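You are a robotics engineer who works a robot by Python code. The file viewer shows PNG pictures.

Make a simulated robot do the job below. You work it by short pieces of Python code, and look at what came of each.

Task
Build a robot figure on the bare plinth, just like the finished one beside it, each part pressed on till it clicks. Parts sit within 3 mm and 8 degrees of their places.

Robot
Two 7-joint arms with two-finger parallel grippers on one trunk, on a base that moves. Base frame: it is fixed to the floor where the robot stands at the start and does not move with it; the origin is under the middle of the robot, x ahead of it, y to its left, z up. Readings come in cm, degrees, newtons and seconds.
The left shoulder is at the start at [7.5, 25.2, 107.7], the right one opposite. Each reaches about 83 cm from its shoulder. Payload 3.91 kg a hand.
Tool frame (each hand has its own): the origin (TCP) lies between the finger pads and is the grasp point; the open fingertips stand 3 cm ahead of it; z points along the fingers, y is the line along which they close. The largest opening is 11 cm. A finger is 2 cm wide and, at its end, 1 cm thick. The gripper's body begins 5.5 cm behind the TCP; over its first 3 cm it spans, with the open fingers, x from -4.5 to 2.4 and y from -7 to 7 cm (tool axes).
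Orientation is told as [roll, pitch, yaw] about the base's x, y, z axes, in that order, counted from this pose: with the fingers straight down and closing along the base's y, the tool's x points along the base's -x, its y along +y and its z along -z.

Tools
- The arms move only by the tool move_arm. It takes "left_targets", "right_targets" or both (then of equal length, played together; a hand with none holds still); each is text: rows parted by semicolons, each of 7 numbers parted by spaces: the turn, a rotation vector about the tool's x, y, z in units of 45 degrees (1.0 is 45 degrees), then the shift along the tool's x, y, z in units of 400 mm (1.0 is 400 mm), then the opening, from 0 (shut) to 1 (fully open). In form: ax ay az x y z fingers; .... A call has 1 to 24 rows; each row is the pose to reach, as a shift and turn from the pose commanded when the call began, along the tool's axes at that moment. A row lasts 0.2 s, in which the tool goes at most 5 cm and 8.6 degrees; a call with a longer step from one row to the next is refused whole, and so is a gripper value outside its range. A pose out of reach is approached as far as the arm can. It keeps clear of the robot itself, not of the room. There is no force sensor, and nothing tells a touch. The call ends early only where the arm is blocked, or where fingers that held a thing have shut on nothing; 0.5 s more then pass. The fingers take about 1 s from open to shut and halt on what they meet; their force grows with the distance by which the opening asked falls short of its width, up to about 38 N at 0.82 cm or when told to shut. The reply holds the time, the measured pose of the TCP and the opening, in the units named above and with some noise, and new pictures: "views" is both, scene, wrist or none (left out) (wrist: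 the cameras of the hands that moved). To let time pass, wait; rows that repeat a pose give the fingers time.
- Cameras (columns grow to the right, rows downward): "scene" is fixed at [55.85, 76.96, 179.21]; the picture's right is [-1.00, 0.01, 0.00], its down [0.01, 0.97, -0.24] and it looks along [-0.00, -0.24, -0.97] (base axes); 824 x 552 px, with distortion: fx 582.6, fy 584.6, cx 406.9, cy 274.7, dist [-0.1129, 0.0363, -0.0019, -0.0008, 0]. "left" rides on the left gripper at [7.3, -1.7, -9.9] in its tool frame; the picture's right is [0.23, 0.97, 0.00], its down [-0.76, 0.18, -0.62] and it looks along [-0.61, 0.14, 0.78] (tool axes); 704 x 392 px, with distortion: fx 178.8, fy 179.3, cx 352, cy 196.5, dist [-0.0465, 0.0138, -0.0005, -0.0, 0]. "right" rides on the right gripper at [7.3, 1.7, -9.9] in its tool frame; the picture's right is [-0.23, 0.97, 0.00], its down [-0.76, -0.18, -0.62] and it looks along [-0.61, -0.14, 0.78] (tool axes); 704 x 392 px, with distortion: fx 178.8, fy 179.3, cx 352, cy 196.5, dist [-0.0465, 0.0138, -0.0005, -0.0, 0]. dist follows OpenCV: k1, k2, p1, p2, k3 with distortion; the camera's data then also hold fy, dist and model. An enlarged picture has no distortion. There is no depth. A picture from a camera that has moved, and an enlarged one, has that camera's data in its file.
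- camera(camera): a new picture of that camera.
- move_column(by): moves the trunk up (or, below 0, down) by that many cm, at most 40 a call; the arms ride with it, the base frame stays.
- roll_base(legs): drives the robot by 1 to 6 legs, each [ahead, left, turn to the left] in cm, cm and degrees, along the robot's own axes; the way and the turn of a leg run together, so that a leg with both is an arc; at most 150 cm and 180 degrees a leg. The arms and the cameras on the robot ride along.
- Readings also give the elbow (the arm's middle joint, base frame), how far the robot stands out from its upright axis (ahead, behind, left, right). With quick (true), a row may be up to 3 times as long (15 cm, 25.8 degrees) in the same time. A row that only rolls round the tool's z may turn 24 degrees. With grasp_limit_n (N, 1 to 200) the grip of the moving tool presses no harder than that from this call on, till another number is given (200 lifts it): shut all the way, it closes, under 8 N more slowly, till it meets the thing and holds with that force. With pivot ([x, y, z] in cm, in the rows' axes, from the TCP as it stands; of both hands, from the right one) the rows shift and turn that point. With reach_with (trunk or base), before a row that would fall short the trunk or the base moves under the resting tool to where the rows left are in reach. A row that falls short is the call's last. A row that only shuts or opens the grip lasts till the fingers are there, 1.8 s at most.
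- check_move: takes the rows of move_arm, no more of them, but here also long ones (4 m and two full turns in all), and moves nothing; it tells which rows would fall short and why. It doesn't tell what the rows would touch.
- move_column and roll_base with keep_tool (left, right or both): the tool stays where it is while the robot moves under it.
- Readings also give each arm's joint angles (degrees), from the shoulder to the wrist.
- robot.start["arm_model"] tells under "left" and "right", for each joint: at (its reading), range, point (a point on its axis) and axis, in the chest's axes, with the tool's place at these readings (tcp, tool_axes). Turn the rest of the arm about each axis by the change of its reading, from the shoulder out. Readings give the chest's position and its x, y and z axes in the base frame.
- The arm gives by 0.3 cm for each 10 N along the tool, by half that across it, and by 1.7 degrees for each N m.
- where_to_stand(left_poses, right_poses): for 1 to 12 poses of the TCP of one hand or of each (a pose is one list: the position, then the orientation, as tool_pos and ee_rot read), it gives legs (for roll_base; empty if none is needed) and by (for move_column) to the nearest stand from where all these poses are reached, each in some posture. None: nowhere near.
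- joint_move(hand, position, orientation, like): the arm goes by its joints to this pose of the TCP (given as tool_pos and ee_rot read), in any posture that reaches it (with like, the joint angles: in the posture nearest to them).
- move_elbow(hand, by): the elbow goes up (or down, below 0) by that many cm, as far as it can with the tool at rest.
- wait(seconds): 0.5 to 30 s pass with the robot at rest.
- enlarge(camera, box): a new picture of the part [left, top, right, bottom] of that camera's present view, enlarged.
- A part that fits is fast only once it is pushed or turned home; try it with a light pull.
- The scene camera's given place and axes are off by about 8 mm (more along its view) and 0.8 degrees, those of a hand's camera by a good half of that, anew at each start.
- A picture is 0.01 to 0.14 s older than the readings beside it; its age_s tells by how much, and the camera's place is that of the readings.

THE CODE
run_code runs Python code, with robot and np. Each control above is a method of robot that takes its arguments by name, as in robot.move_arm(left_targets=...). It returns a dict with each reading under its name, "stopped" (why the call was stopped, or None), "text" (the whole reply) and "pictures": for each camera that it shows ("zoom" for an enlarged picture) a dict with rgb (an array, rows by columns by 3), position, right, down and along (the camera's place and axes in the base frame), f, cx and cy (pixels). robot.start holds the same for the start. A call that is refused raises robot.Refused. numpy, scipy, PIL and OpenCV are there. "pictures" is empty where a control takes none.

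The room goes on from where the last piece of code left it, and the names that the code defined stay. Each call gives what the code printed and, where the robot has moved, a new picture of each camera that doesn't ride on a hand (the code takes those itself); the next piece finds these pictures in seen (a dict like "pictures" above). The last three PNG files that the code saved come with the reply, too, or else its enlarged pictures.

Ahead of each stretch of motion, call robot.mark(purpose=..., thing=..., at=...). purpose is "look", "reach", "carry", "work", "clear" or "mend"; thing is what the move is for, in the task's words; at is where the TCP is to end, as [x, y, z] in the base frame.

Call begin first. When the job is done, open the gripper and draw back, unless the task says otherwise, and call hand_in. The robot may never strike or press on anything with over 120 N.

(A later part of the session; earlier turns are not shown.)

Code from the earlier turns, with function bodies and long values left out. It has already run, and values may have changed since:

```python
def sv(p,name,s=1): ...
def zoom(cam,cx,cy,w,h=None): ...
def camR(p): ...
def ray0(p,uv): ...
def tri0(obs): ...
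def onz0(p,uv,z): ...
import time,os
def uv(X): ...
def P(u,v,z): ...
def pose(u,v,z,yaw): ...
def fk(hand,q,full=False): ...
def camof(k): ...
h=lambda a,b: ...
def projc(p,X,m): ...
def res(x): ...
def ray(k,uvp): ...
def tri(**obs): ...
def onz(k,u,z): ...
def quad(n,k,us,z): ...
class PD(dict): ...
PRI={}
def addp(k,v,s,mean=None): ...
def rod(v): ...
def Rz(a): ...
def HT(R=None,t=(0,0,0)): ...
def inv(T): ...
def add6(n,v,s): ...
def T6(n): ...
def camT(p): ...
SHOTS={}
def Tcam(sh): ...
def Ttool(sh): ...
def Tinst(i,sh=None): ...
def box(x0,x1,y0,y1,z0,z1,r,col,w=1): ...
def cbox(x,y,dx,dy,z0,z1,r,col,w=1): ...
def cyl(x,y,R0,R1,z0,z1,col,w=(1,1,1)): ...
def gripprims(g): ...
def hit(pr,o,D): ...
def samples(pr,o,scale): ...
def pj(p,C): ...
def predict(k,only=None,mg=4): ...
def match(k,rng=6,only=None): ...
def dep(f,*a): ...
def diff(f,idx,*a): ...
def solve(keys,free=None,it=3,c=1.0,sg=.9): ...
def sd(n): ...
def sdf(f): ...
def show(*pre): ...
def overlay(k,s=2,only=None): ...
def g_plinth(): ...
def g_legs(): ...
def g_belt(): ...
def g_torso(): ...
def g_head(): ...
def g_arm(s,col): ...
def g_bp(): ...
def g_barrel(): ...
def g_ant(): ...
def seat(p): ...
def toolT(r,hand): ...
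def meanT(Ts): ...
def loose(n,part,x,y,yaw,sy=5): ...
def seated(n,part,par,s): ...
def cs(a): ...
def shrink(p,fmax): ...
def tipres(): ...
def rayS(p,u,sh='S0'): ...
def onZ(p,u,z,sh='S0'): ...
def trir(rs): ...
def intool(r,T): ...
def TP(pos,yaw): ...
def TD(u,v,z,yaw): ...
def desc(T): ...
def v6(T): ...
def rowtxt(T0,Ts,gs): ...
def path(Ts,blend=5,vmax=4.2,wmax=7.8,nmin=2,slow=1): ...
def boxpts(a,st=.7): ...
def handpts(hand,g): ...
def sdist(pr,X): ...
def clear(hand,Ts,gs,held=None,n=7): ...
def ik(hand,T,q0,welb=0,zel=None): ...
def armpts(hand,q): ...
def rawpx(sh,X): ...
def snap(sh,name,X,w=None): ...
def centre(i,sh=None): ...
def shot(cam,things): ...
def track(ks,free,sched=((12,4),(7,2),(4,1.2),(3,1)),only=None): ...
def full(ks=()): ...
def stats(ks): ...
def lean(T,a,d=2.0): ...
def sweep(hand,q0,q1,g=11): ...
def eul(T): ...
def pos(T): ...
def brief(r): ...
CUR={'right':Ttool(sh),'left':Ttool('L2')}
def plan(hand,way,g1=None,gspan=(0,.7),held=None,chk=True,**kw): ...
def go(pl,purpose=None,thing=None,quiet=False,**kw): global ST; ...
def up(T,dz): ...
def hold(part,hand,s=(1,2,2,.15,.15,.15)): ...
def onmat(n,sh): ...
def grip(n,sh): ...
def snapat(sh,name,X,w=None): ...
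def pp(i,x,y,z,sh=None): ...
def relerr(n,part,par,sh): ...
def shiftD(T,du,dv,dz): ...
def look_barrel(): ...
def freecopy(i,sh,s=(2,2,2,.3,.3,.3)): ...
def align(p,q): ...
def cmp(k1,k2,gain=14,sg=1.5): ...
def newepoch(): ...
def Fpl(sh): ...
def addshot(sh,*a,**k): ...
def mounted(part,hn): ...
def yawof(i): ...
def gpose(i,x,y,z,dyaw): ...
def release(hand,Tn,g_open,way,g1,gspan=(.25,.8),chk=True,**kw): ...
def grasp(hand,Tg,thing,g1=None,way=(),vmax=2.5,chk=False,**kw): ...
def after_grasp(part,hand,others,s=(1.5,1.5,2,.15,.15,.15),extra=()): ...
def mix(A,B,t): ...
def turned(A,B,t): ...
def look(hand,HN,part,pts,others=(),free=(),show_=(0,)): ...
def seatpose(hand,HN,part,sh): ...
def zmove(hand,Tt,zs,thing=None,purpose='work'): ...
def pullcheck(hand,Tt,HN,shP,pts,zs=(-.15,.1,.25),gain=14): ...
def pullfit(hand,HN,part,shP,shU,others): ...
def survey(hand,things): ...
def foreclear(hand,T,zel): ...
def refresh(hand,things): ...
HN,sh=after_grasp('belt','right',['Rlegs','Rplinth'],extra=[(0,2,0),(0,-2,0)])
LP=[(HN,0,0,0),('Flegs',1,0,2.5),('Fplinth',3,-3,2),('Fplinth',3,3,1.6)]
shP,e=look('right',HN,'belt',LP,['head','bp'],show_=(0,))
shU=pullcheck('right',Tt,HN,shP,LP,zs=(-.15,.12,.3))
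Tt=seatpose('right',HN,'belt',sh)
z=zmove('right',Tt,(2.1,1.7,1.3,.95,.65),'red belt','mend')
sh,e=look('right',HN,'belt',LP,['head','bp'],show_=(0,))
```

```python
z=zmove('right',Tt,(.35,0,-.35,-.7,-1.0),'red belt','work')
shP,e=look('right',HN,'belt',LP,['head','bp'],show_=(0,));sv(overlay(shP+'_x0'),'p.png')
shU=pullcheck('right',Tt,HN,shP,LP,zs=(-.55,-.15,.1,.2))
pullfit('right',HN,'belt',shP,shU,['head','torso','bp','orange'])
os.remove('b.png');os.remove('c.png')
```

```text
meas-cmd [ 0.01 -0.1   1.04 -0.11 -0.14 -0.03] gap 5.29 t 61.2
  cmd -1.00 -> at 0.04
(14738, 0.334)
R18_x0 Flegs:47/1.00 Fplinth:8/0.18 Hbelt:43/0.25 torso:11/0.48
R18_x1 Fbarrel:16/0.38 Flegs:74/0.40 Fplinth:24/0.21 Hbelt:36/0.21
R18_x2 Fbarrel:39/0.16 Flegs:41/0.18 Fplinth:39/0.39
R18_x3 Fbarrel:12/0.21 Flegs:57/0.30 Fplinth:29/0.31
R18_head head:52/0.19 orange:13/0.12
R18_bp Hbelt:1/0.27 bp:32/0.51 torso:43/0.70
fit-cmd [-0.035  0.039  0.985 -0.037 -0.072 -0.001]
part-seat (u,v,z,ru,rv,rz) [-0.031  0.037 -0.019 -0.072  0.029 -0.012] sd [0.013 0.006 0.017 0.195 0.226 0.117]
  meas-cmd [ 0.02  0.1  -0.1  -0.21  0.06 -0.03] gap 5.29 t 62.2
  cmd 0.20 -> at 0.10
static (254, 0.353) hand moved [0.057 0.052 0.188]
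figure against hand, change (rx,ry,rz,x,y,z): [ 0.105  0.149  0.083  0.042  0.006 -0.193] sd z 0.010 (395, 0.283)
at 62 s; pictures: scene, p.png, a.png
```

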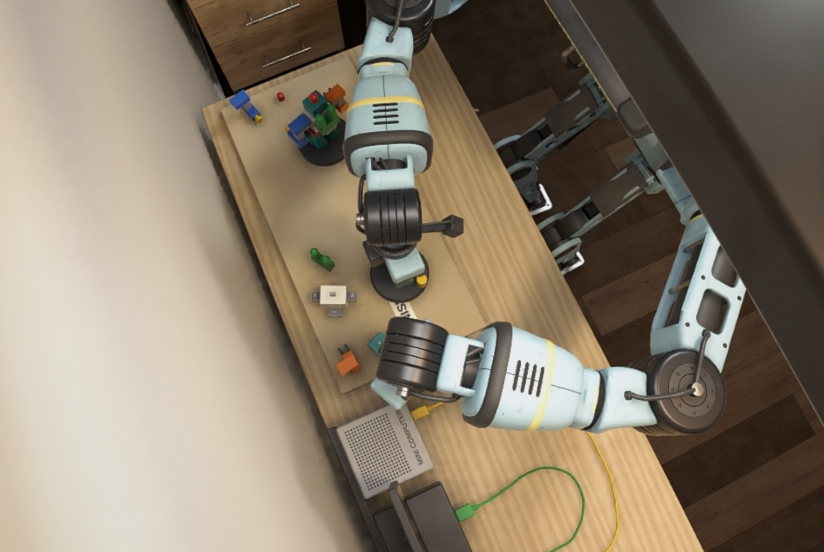

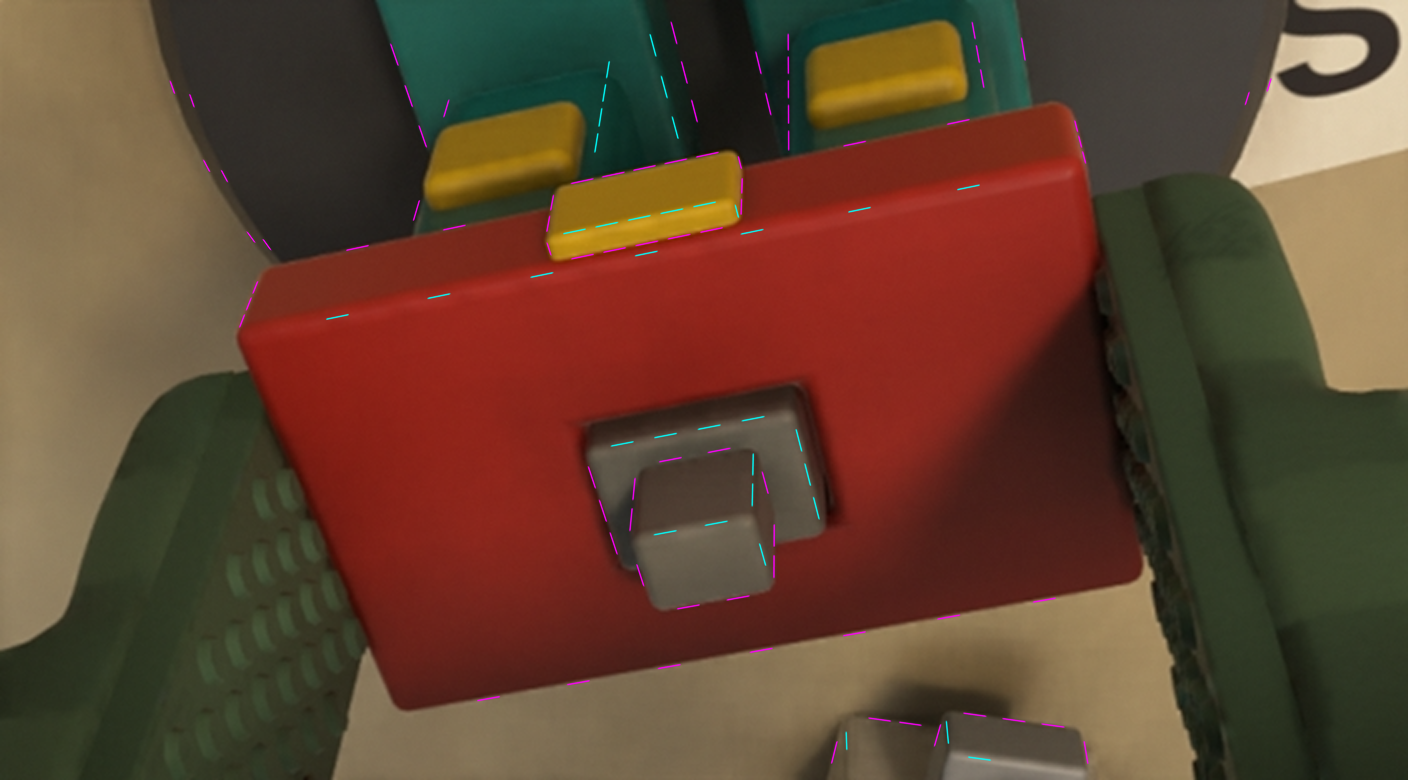

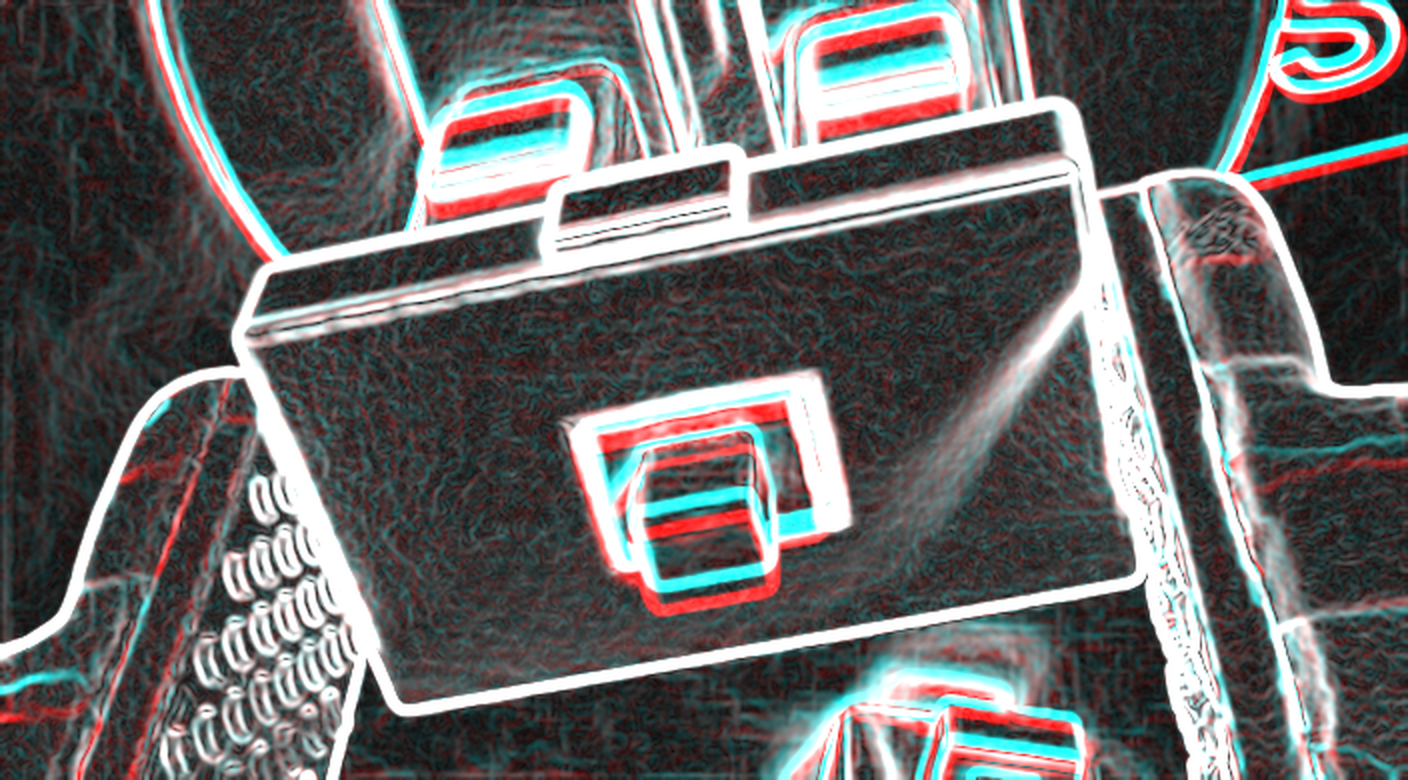

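```python
z=zmove('right',Tt,(0,-.3,-.5),'red belt','work')
sh,e=look('right',HN,'belt',LP[:2],['head'],show_=())
mounted('belt',HN)
for k in 'xy': PRI['p.Fbelt.'+k]=(0,.06)
Tg=gpose('blue',0,.45,4.25,-90);print(desc(Tg),clear('right',[Tg,up(Tg,2)],[3.8,3.8]),foreclear('right',Tg,104))
PL=release('right',up(Tt,-.08),6.8,[up(Tt,8),TD(84,0,104,10),up(Tg,15),up(Tg,4)],3.8,blend=[3,8,6])
```

```text
meas-cmd [ 0.11  0.03  0.43 -0.21  0.06 -0.03] gap 5.29 t 63.0
  cmd -0.50 -> at -0.07
(15066, 0.333)
R20_x0 Flegs:47/0.91 Fplinth:8/0.25 Hbelt:44/0.18 torso:11/0.66
R20_x1 Fbarrel:16/0.26 Flegs:77/0.44 Fplinth:24/0.19 Hbelt:36/0.21
R20_head head:52/0.17 orange:11/0.17 torso:2/0.41
fit-cmd [-0.01   0.054  0.489 -0.108  0.029  0.009]
part-seat (u,v,z,ru,rv,rz) [-0.011  0.044 -0.016 -0.109  0.151 -0.001] sd [0.013 0.006 0.018 0.189 0.222 0.113]
[ 88.325 -17.761  86.338   0.      0.     19.279] fing-blue 0.90@0, body-wall 2.22@0, wrist-wall 2.41@0, fing-mat 4.25@0, body-blue 4.64@0, fing-wall 5.17@0, fing-ant 6.24@0 [(np.float64(12.29), 'Rant'), (np.float64(12.65), 'Rhead')]
20 rows; fing-Fbelt 0.69@0, fing-Flegs 1.09@0, body-wall 2.22@15, wrist-wall 2.41@15, fing-blue 2.79@17, fing-Fbarrel 3.98@0, body-Flegs 4.22@0
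every row is in reach
at 63 s; pictures: scene, 316_zoom.png, 317_zoom.png, 318_zoom.png
```

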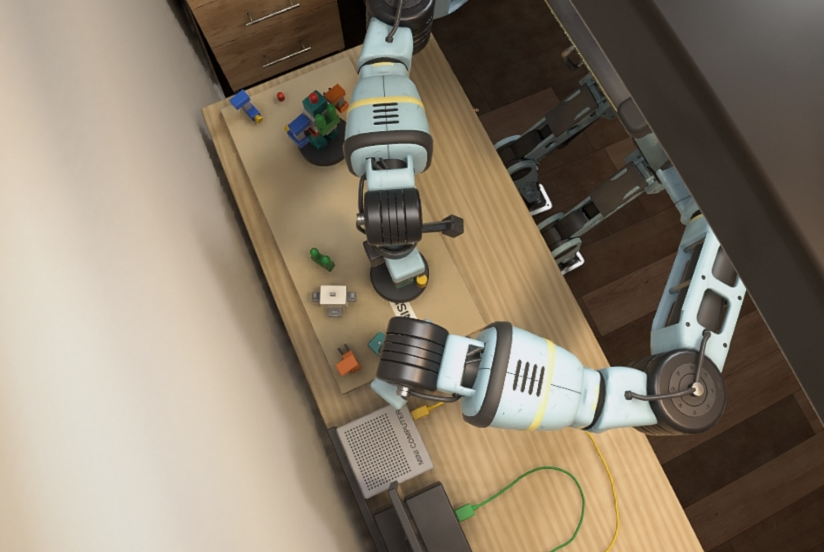

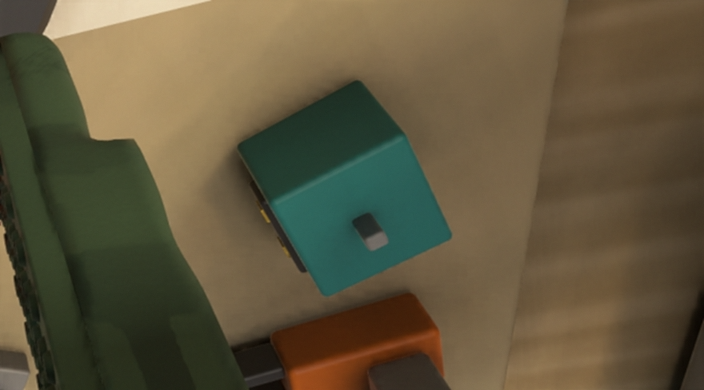

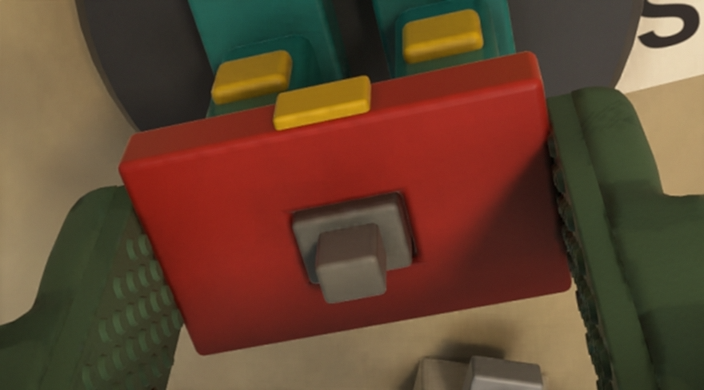

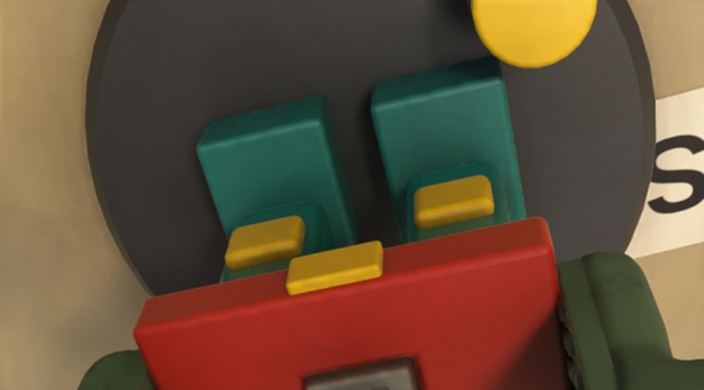

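```python
print(clear('right',PL[1][5:],PL[2][5:],n=12))
go(PL,'clear','red belt')
sh=survey('right',['blue','ant','Rplinth','Rblue']);sv(SHOTS[sh]['raw'],'c.png',2)
CURL=CUR['left'];sh,ks=shot('left',['head','Fplinth','orange']);track(ks,['s.'+sh]);full(ks);print(desc(Ttool(sh))-desc(CURL));CUR['left']=Ttool(sh)
Tg=gpose('torso',0,0,2.1,90);print(desc(Tg),clear('left',[Tg,up(Tg,2)],[5,5]),foreclear('left',Tg,104))
PL=plan('left',[up(Tg,9),up(Tg,3.2)],5.0,blend=5,vmax=3.5)
```

```text
body-wall 2.22@12, wrist-wall 2.41@12, fing-blue 2.79@14, body-otherhand 4.88@0, fing-wall 5.17@12, wrist-otherhand 5.81@0, fing-otherhand 5.95@0, fing-Flegs 6.11@0, fing-Fbelt 6.52@0, fing-Rant 8.24@6, fing-mat 8.25@14, fing-Rbp 8.33@5
t 68.0 stopped None trunk [-34.1, 17.3]
  left [ 78.1   41.11  96.02  -0.2   -0.1  -62.  ] gap 5.17 [127.2, 45.3, -86.1, 83.6, 93.4, -98.4, -25.8] elbow z 110.32
  right [ 88.15 -17.57  90.19   0.1    0.    19.1 ] gap 3.72 [123.2, 31.7, -90.0, 58.3, 91.0, -91.5, 9.6] elbow z 108.24
["right joints allow a turn about the tool's z of: [160.0, -180.0]"]
  meas-cmd [-0.18  0.19 -0.15  0.1   0.   -0.18] gap 3.72 t 68.0
(15432, 0.333)
R21_blue blue:69/0.20
R21_Rplinth Rbelt:7/0.58 Rlegs:59/0.34 Rplinth:2/0.36
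R21_Rblue Rbelt:9/0.40 Rblue:22/0.29 Rtorso:19/0.26
S3_Fplinth Fbarrel:24/0.13 Fbelt:33/0.10 Flegs:23/0.60 Fplinth:51/0.12 torso:48/0.56
e3.x=57.773(0.016) e3.y=50.227(0.014) e3.a=203.615(0.220)
p.Fbelt.rx=-0.023(0.383) p.Fbelt.ry=-0.011(0.385) p.Fbelt.rz=-0.036(0.288) p.Fbelt.x=-0.001(0.013) p.Fbelt.y=-0.007(0.014) p.Fbelt.z=-0.002(0.029)
fit-cmd [-0.23   0.09   0.057  0.178 -0.015 -0.049]
[ 0.007  0.04   0.036 -0.003  0.004 -0.043]
[ 84.966  23.115  84.189   0.      0.    -22.872] fing-torso 0.50@0, fing-bp 1.20@0, fing-mat 2.10@0, body-bp 3.28@0, body-torso 3.50@0, body-wall 4.11@0, wrist-wall 4.24@0 [(np.float64(10.37), 'Fbelt'), (np.float64(10.41), 'Flegs')]
10 rows; fing-bp 1.74@9, fing-torso 1.75@9, body-wall 4.11@7, wrist-wall 4.24@7, fing-mat 5.30@9, fing-Fbelt 6.09@4, fing-orange 6.23@9
every row is in reach
at 68 s; pictures: scene, a.png, b.png, c.png
```

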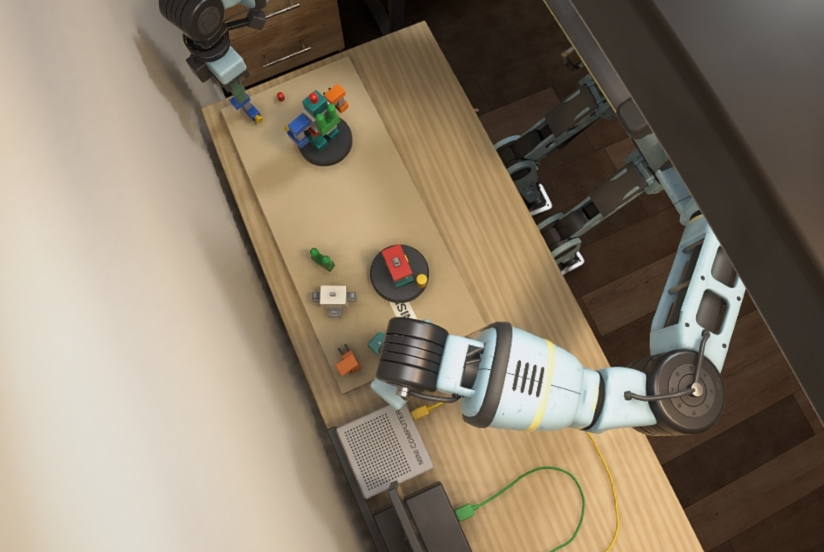

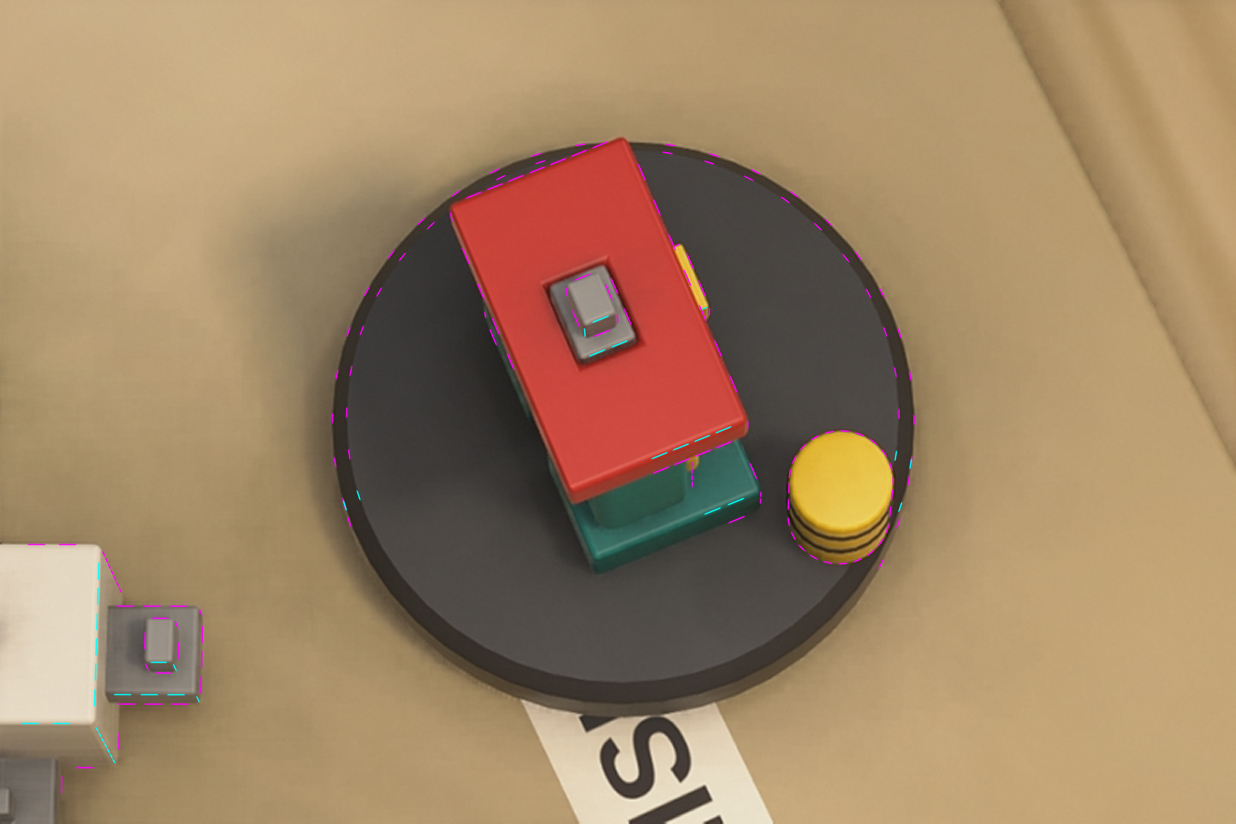

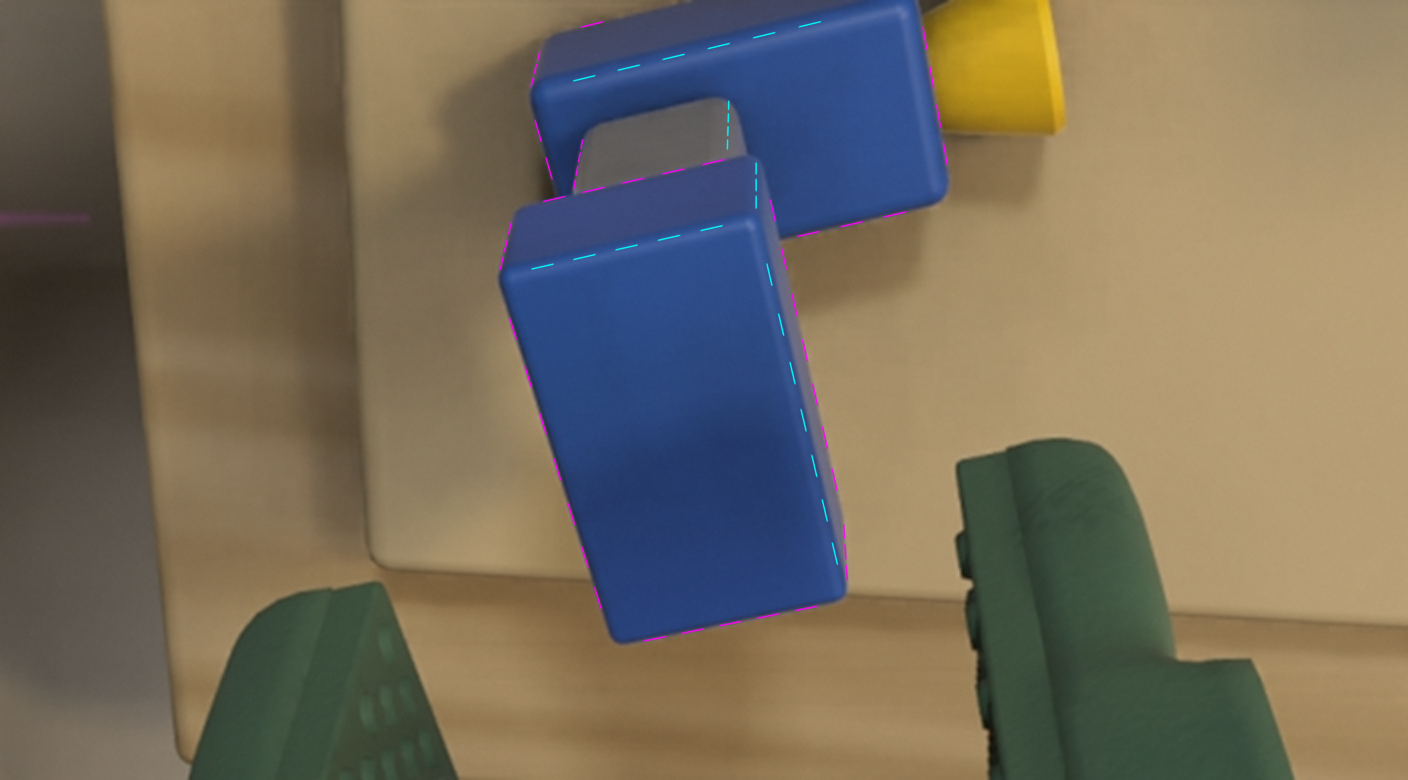

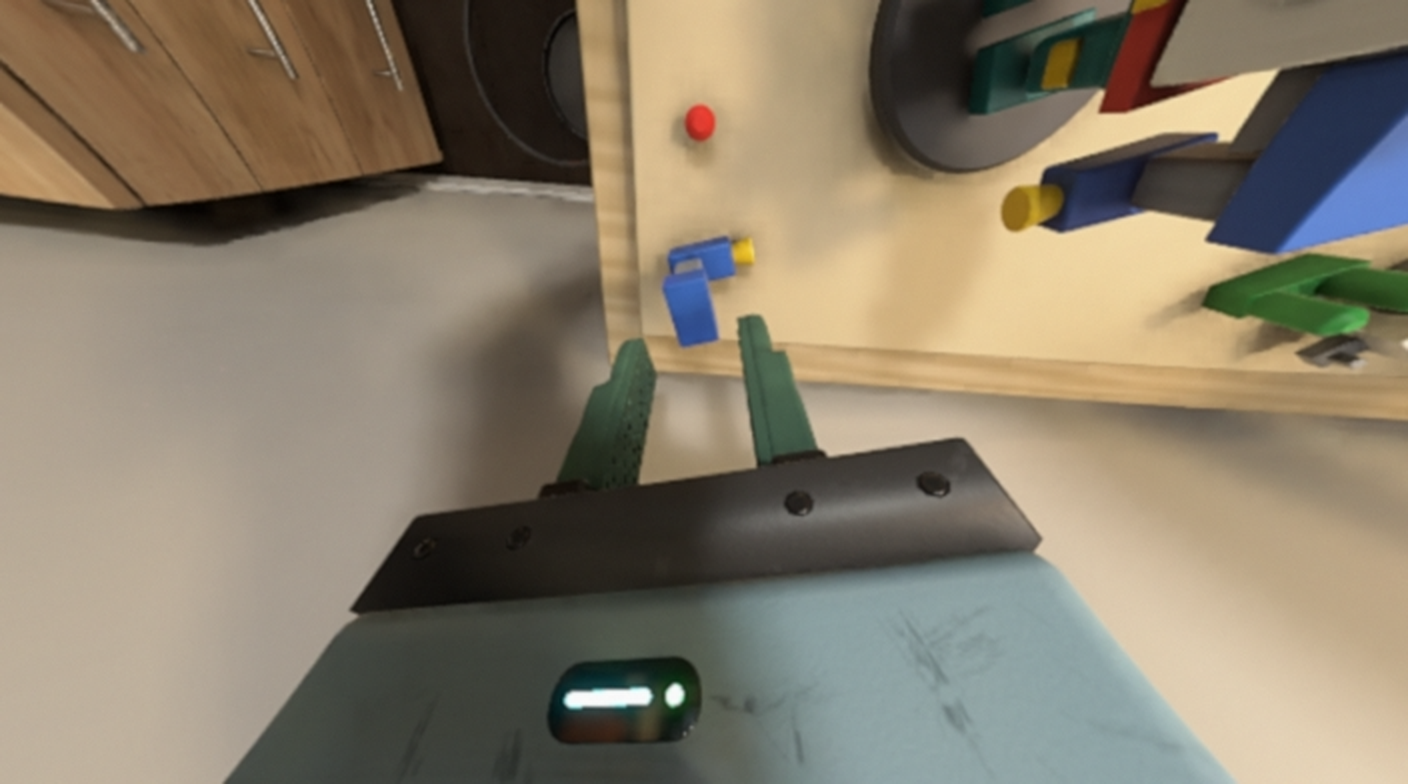

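```python
grasp('left',Tg,'white torso',5.0,way=[up(Tg,10)],vmax=3.2,chk=True)
HN,sh=after_grasp('torso','left',['bp','head','orange','Fplinth'],extra=[(0,-3,1),(0,0,4)])
G=grip(HN,sh);Tt=Tinst('Flegs')@seat('torso')@inv(G);print(desc(Tt))
C=CUR['left']
PL=plan('left',[turned(up(C,13),Tt,.25),up(Tt,4.5),up(Tt,1.2)],held=('torso',G),blend=[4,2],vmax=3.2)
```

```text
12 rows; fing-torso 0.50@11, fing-bp 1.20@10, fing-mat 2.10@11, body-bp 3.28@11, body-torso 3.50@11, body-wall 4.11@9, wrist-wall 4.24@9
every row is in reach
t 71.4 stopped None trunk [-34.1, 17.3]
  left [ 84.94  23.09  84.16   0.     0.   -22.9 ] gap 3.08 [116.9, 14.7, -90.5, 58.2, 87.3, -86.5, 18.4] elbow z 105.28
  right [ 88.14 -17.62  90.23   0.     0.    19.1 ] gap 3.72 [122.9, 31.7, -90.1, 58.2, 90.9, -91.4, 9.5] elbow z 108.68
["left joints allow a turn about the tool's z of: [190.0, -150.0]"]
  meas-cmd [-0.02 -0.02 -0.03  0.    0.   -0.03] gap 3.08 t 71.4
(403, 0.546)
(16156, 0.334)
L10_Htorso Htorso:68/0.61 bp:6/0.45
L10_bp bp:64/0.43
L10_head head:43/0.37
L10_orange orange:70/0.23
L10_x0 Htorso:80/0.54
L10_x1 Htorso:64/0.54 bp:7/0.42
p.Htorso.rx=0.387(0.167) p.Htorso.ry=-0.156(0.108) p.Htorso.rz=0.011(0.089) p.Htorso.x=0.026(0.012) p.Htorso.y=-0.011(0.019) p.Htorso.z=0.050(0.055)
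matz=79.079(0.054)
fit-cmd [ 0.004 -0.049 -0.063  0.041  0.035 -0.04 ]
moved by [ 0.068  0.005 -0.003  0.352 -0.115 -0.031]
[[-0.    -1.     0.007  0.011]
 [-1.     0.     0.003 -0.026]
 [-0.003 -0.007 -1.     5.05 ]
 [ 0.     0.     0.     1.   ]]
[ 73.327  23.236  92.877   0.261   0.371 -90.093]
14 rows; part-Flegs 0.43@13, part-mat 0.60@0, part-Fbelt 1.33@13, fing-bp 2.11@0, fing-mat 2.67@0, fing-Flegs 2.75@13, part-bp 3.06@0
every row is in reach
at 71 s; pictures: scene, c.png, a.png
```

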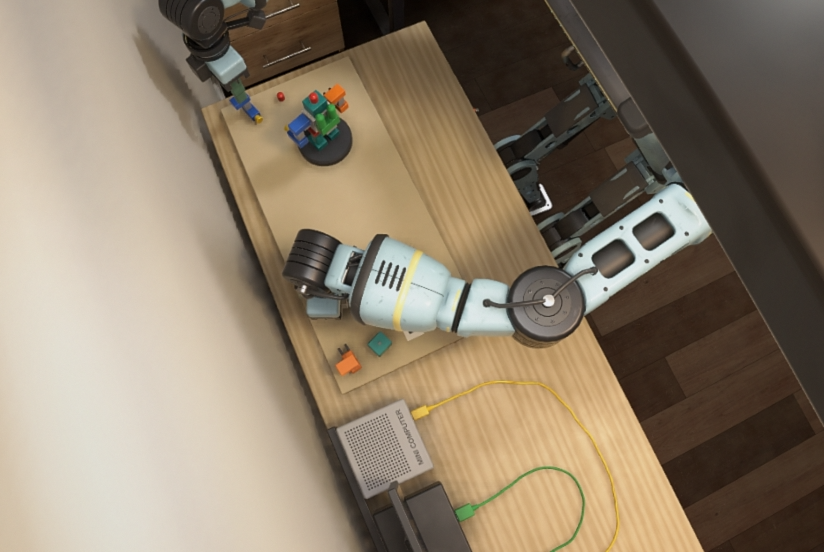

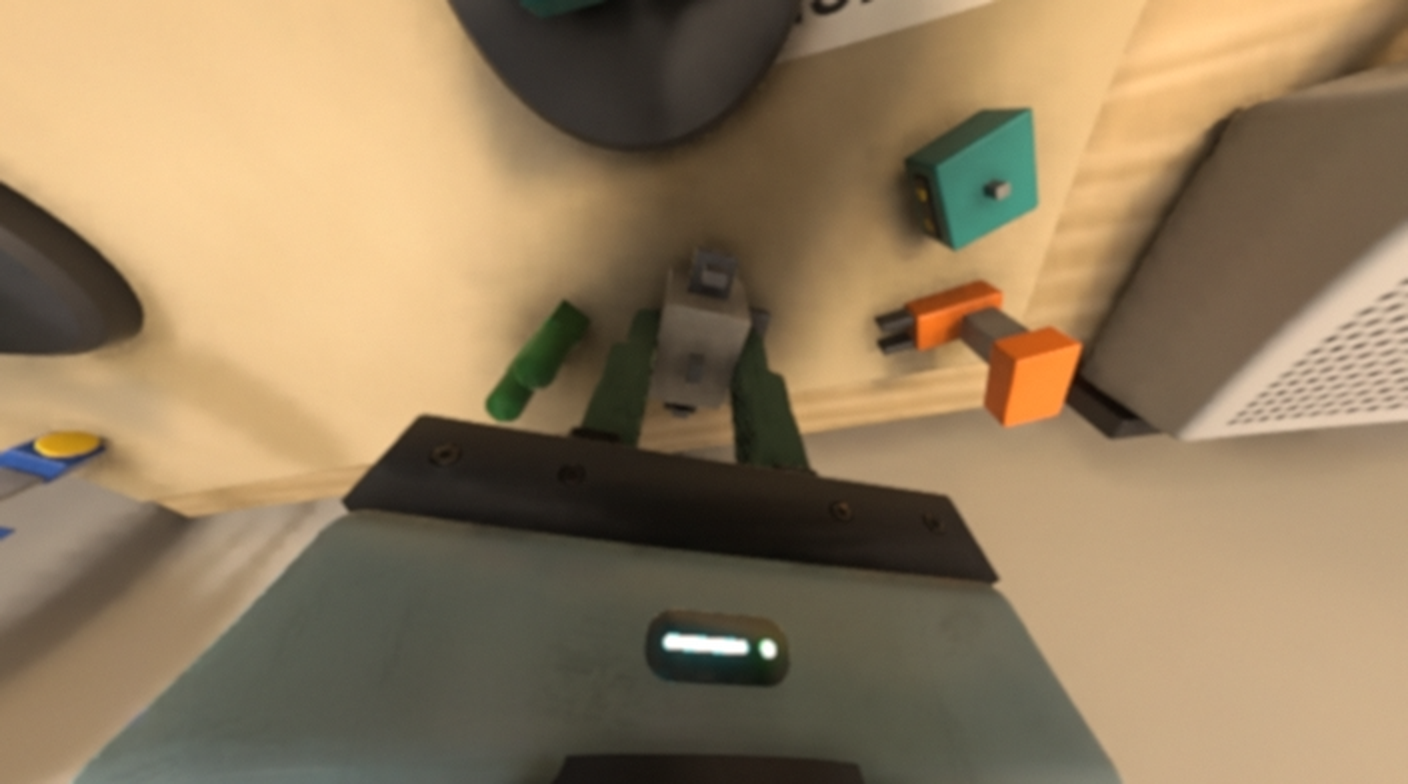

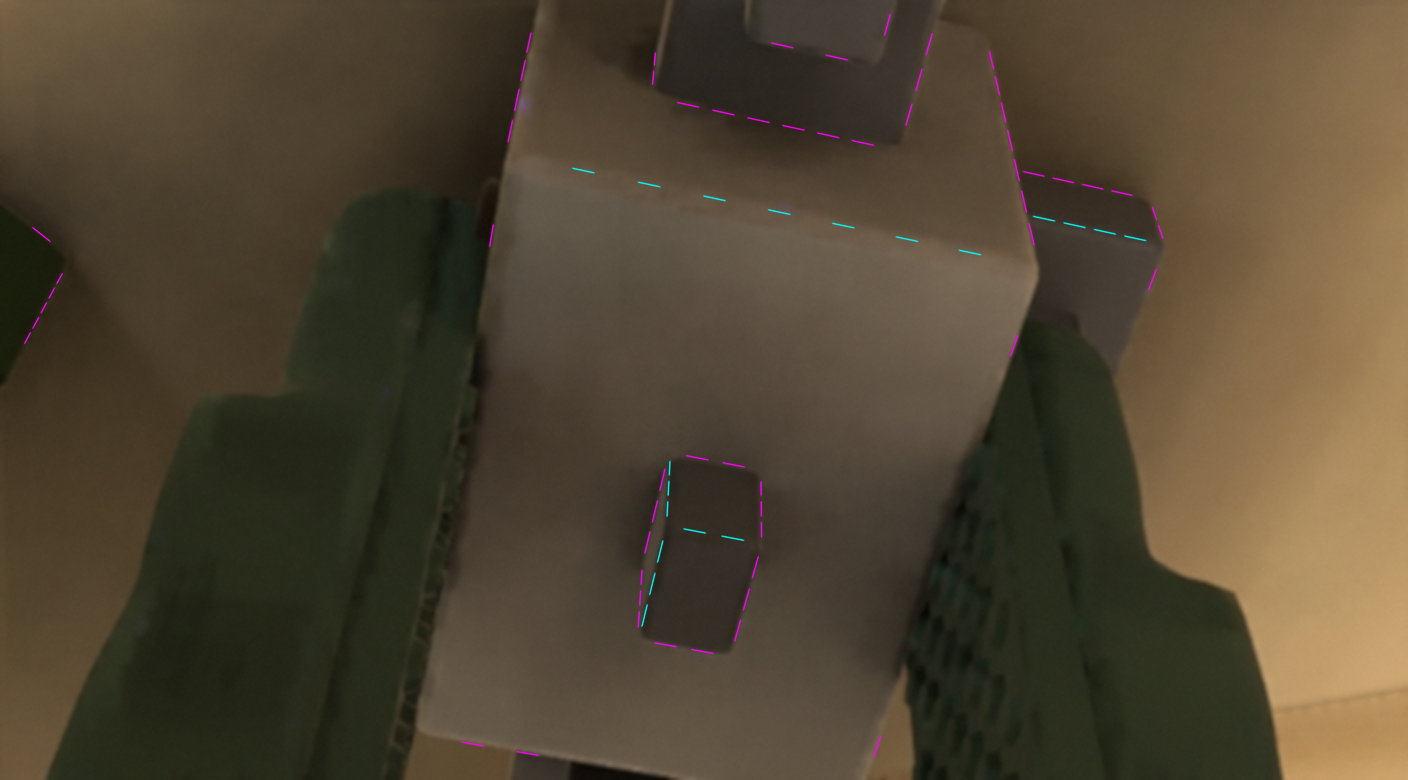

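```python
go(PL,'carry','white torso')
LP=[(HN,0,-3,0),(HN,0,0,3.5),('Fplinth',-3,-3,1.6),('Fplinth',3,-3,1.6)]
sh,e=look('left',HN,'torso',LP,['head','bp','orange'],show_=(0,3))
```

```text
t 74.6 stopped None trunk [-34.1, 17.3]
  left [ 73.32  23.21  93.95   0.3    0.8  -89.7 ] gap 3.08 [124.9, 29.5, -85.9, 95.5, 93.1, -96.0, -25.7] elbow z 110.06
  right [ 88.13 -17.71  90.34   0.     0.    19.1 ] gap 3.72 [122.9, 31.7, -90.1, 58.2, 90.9, -91.4, 9.5] elbow z 108.68
["left joints allow a turn about the tool's z of: [140.0, -200.0]"]
  meas-cmd [-0.01 -0.02 -0.13  0.04  0.43  0.39] gap 3.08 t 74.6
(16923, 0.332)
L11_x0 Fbarrel:21/0.08 Fbelt:15/0.23 Flegs:40/0.32 Fplinth:41/0.26 Htorso:70/0.46
L11_x1 Fbelt:1/0.12 Fplinth:2/0.23 Htorso:67/0.88 bp:11/0.76
L11_x2 Fbarrel:32/0.27 Fbelt:12/0.45 Flegs:37/0.25 Fplinth:43/0.29 Htorso:41/0.52
L11_x3 Fbarrel:32/0.21 Fbelt:7/0.16 Flegs:34/0.51 Fplinth:46/0.31 Htorso:16/0.33
L11_head head:55/0.20 orange:32/0.17
L11_bp Htorso:6/0.62 bp:34/0.59
L11_orange head:3/0.17 orange:69/0.23
fit-cmd [-0.037 -0.02  -0.091  0.025  0.341  0.35 ]
part-seat (u,v,z,ru,rv,rz) [-0.04   0.013  1.105  0.518  0.029  0.339] sd [0.009 0.01  0.022 0.127 0.105 0.089]
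at 75 s; pictures: scene, a.png, b.png
```

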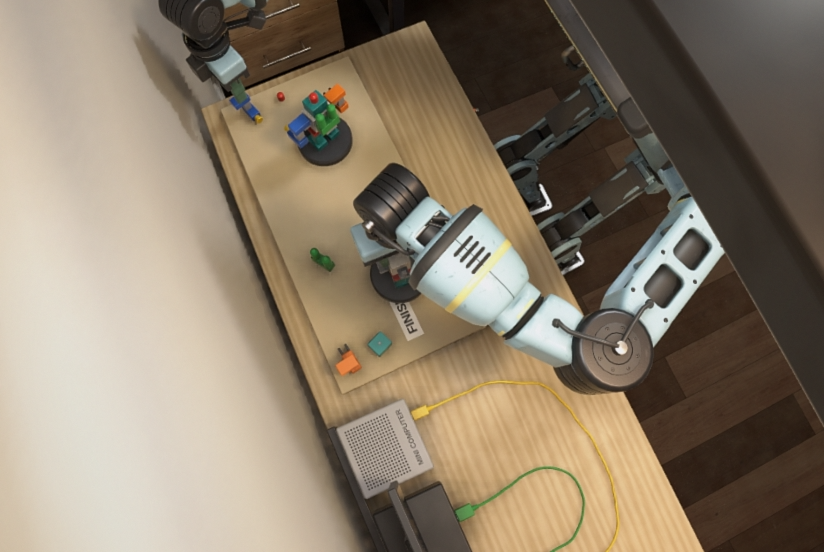

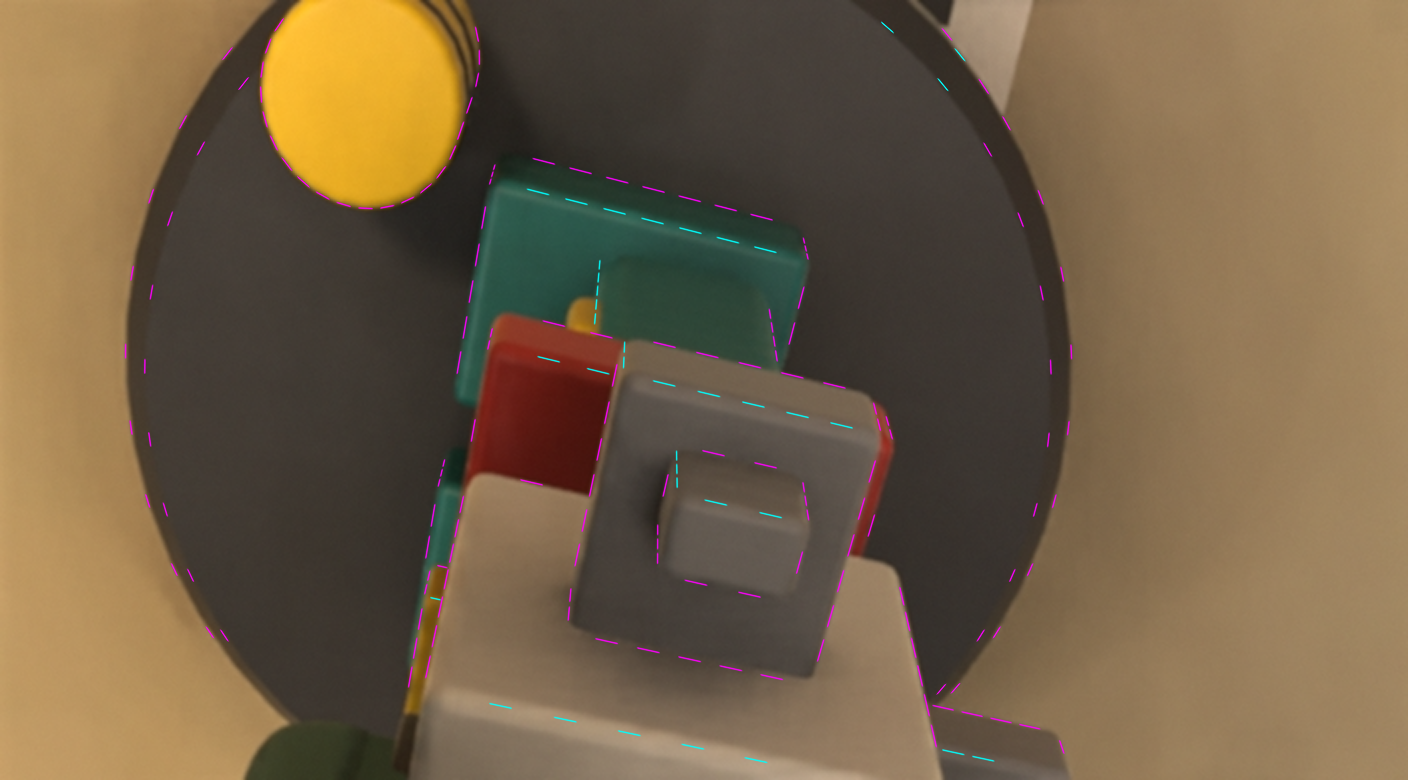

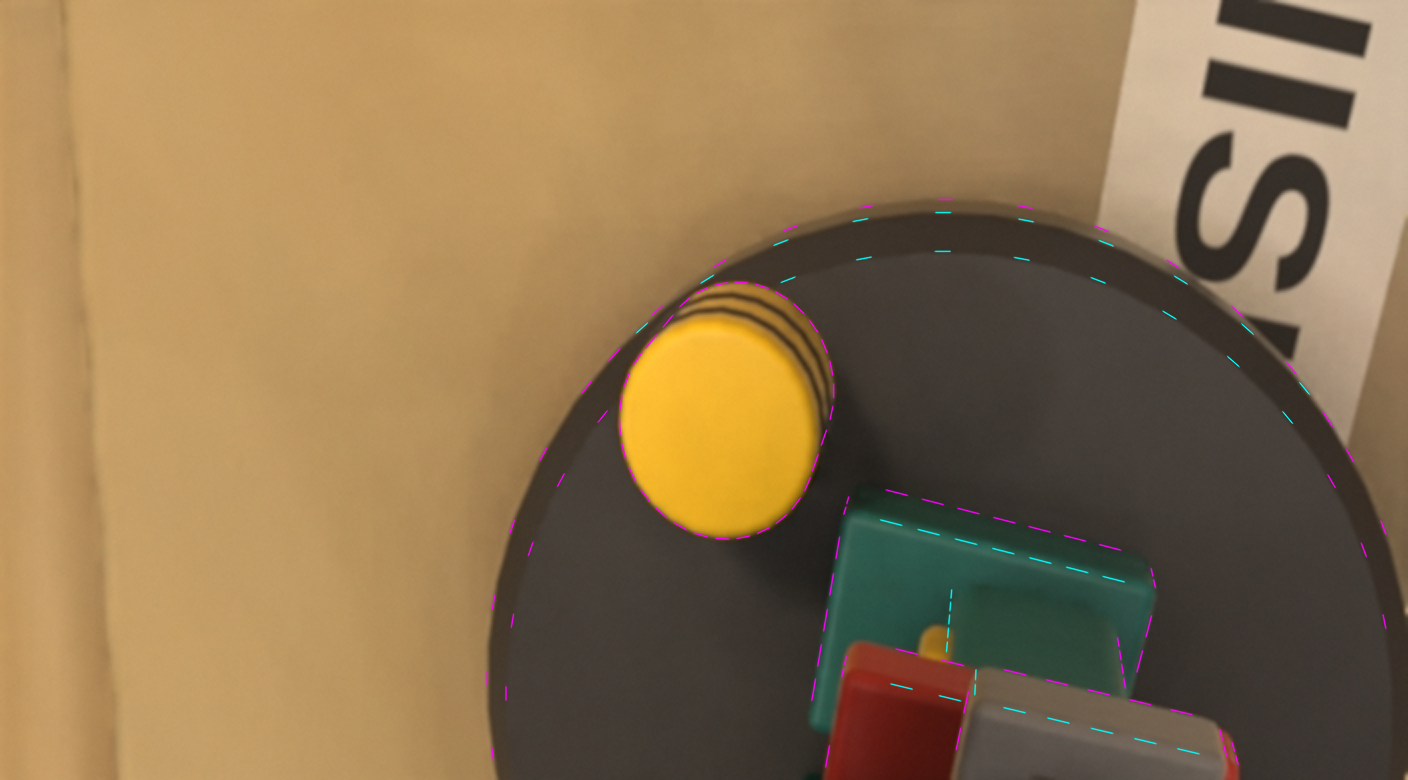

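```python
def insert(hand,HN,part,thing,sh,LP,others,zp=-.55,zu=.3):
    Tt=seatpose(hand,HN,part,sh)
    z=zmove(hand,Tt,(1.0,.8,.55,.25),thing)
    ok=z<.58
    if ok: z=zmove(hand,Tt,(.0,zp/2,zp),thing)
    shP,e=look(hand,HN,part,LP,others,show_=());sv(overlay(shP+'_x0'),'p.png')
    if ok and abs(e[2])<.08:
        shU=pullcheck(hand,Tt,HN,shP,LP,zs=(-.15,zu/2,zu))
        pullfit(hand,HN,part,shP,shU,others)
        for f_ in ('b.png','c.png'):
            if os.path.exists(f_): os.remove(f_)
    return Tt,shP
Tt,shP=insert('left',HN,'torso','white torso',sh,LP,['head','bp','orange'])
```

```text
meas-cmd [ 0.13  0.07  0.1  -0.3  -0.05 -0.12] gap 3.08 t 75.7
  cmd 0.25 -> at 0.35
  meas-cmd [ 0.14  0.06  0.55 -0.1  -0.35 -0.12] gap 3.08 t 76.5
  cmd -0.55 -> at -0.00
(17661, 0.332)
L12_x0 Fbarrel:21/0.13 Fbelt:14/0.27 Flegs:39/0.26 Fplinth:40/0.20 Htorso:72/0.44
L12_x1 Fbelt:1/0.11 Fplinth:5/0.21 Htorso:66/0.83 bp:7/0.39
L12_x2 Fbarrel:28/0.21 Fbelt:8/0.21 Flegs:38/0.30 Fplinth:41/0.34 Htorso:42/0.38
L12_x3 Fbarrel:33/0.23 Fbelt:4/0.31 Flegs:31/0.30 Fplinth:40/0.28 Htorso:16/0.41
L12_head head:56/0.21 orange:26/0.14
L12_bp Htorso:4/0.45 bp:28/0.45
L12_orange orange:78/0.22
fit-cmd [ 0.019  0.025  0.537 -0.159 -0.349 -0.104]
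part-seat (u,v,z,ru,rv,rz) [-0.005 -0.012 -0.025 -0.035  0.169 -0.113] sd [0.008 0.009 0.021 0.11  0.094 0.073]
  meas-cmd [ 0.1   0.01 -0.06 -0.4  -0.05 -0.22] gap 3.08 t 77.5
  cmd 0.30 -> at 0.24
static (203, 0.259) hand moved [0.022 0.016 0.299]
figure against hand, change (rx,ry,rz,x,y,z): [-0.052  0.084  0.032 -0.001 -0.001  0.008] sd z 0.015 (349, 0.233)
at 78 s; pictures: scene, p.png, a.png
```

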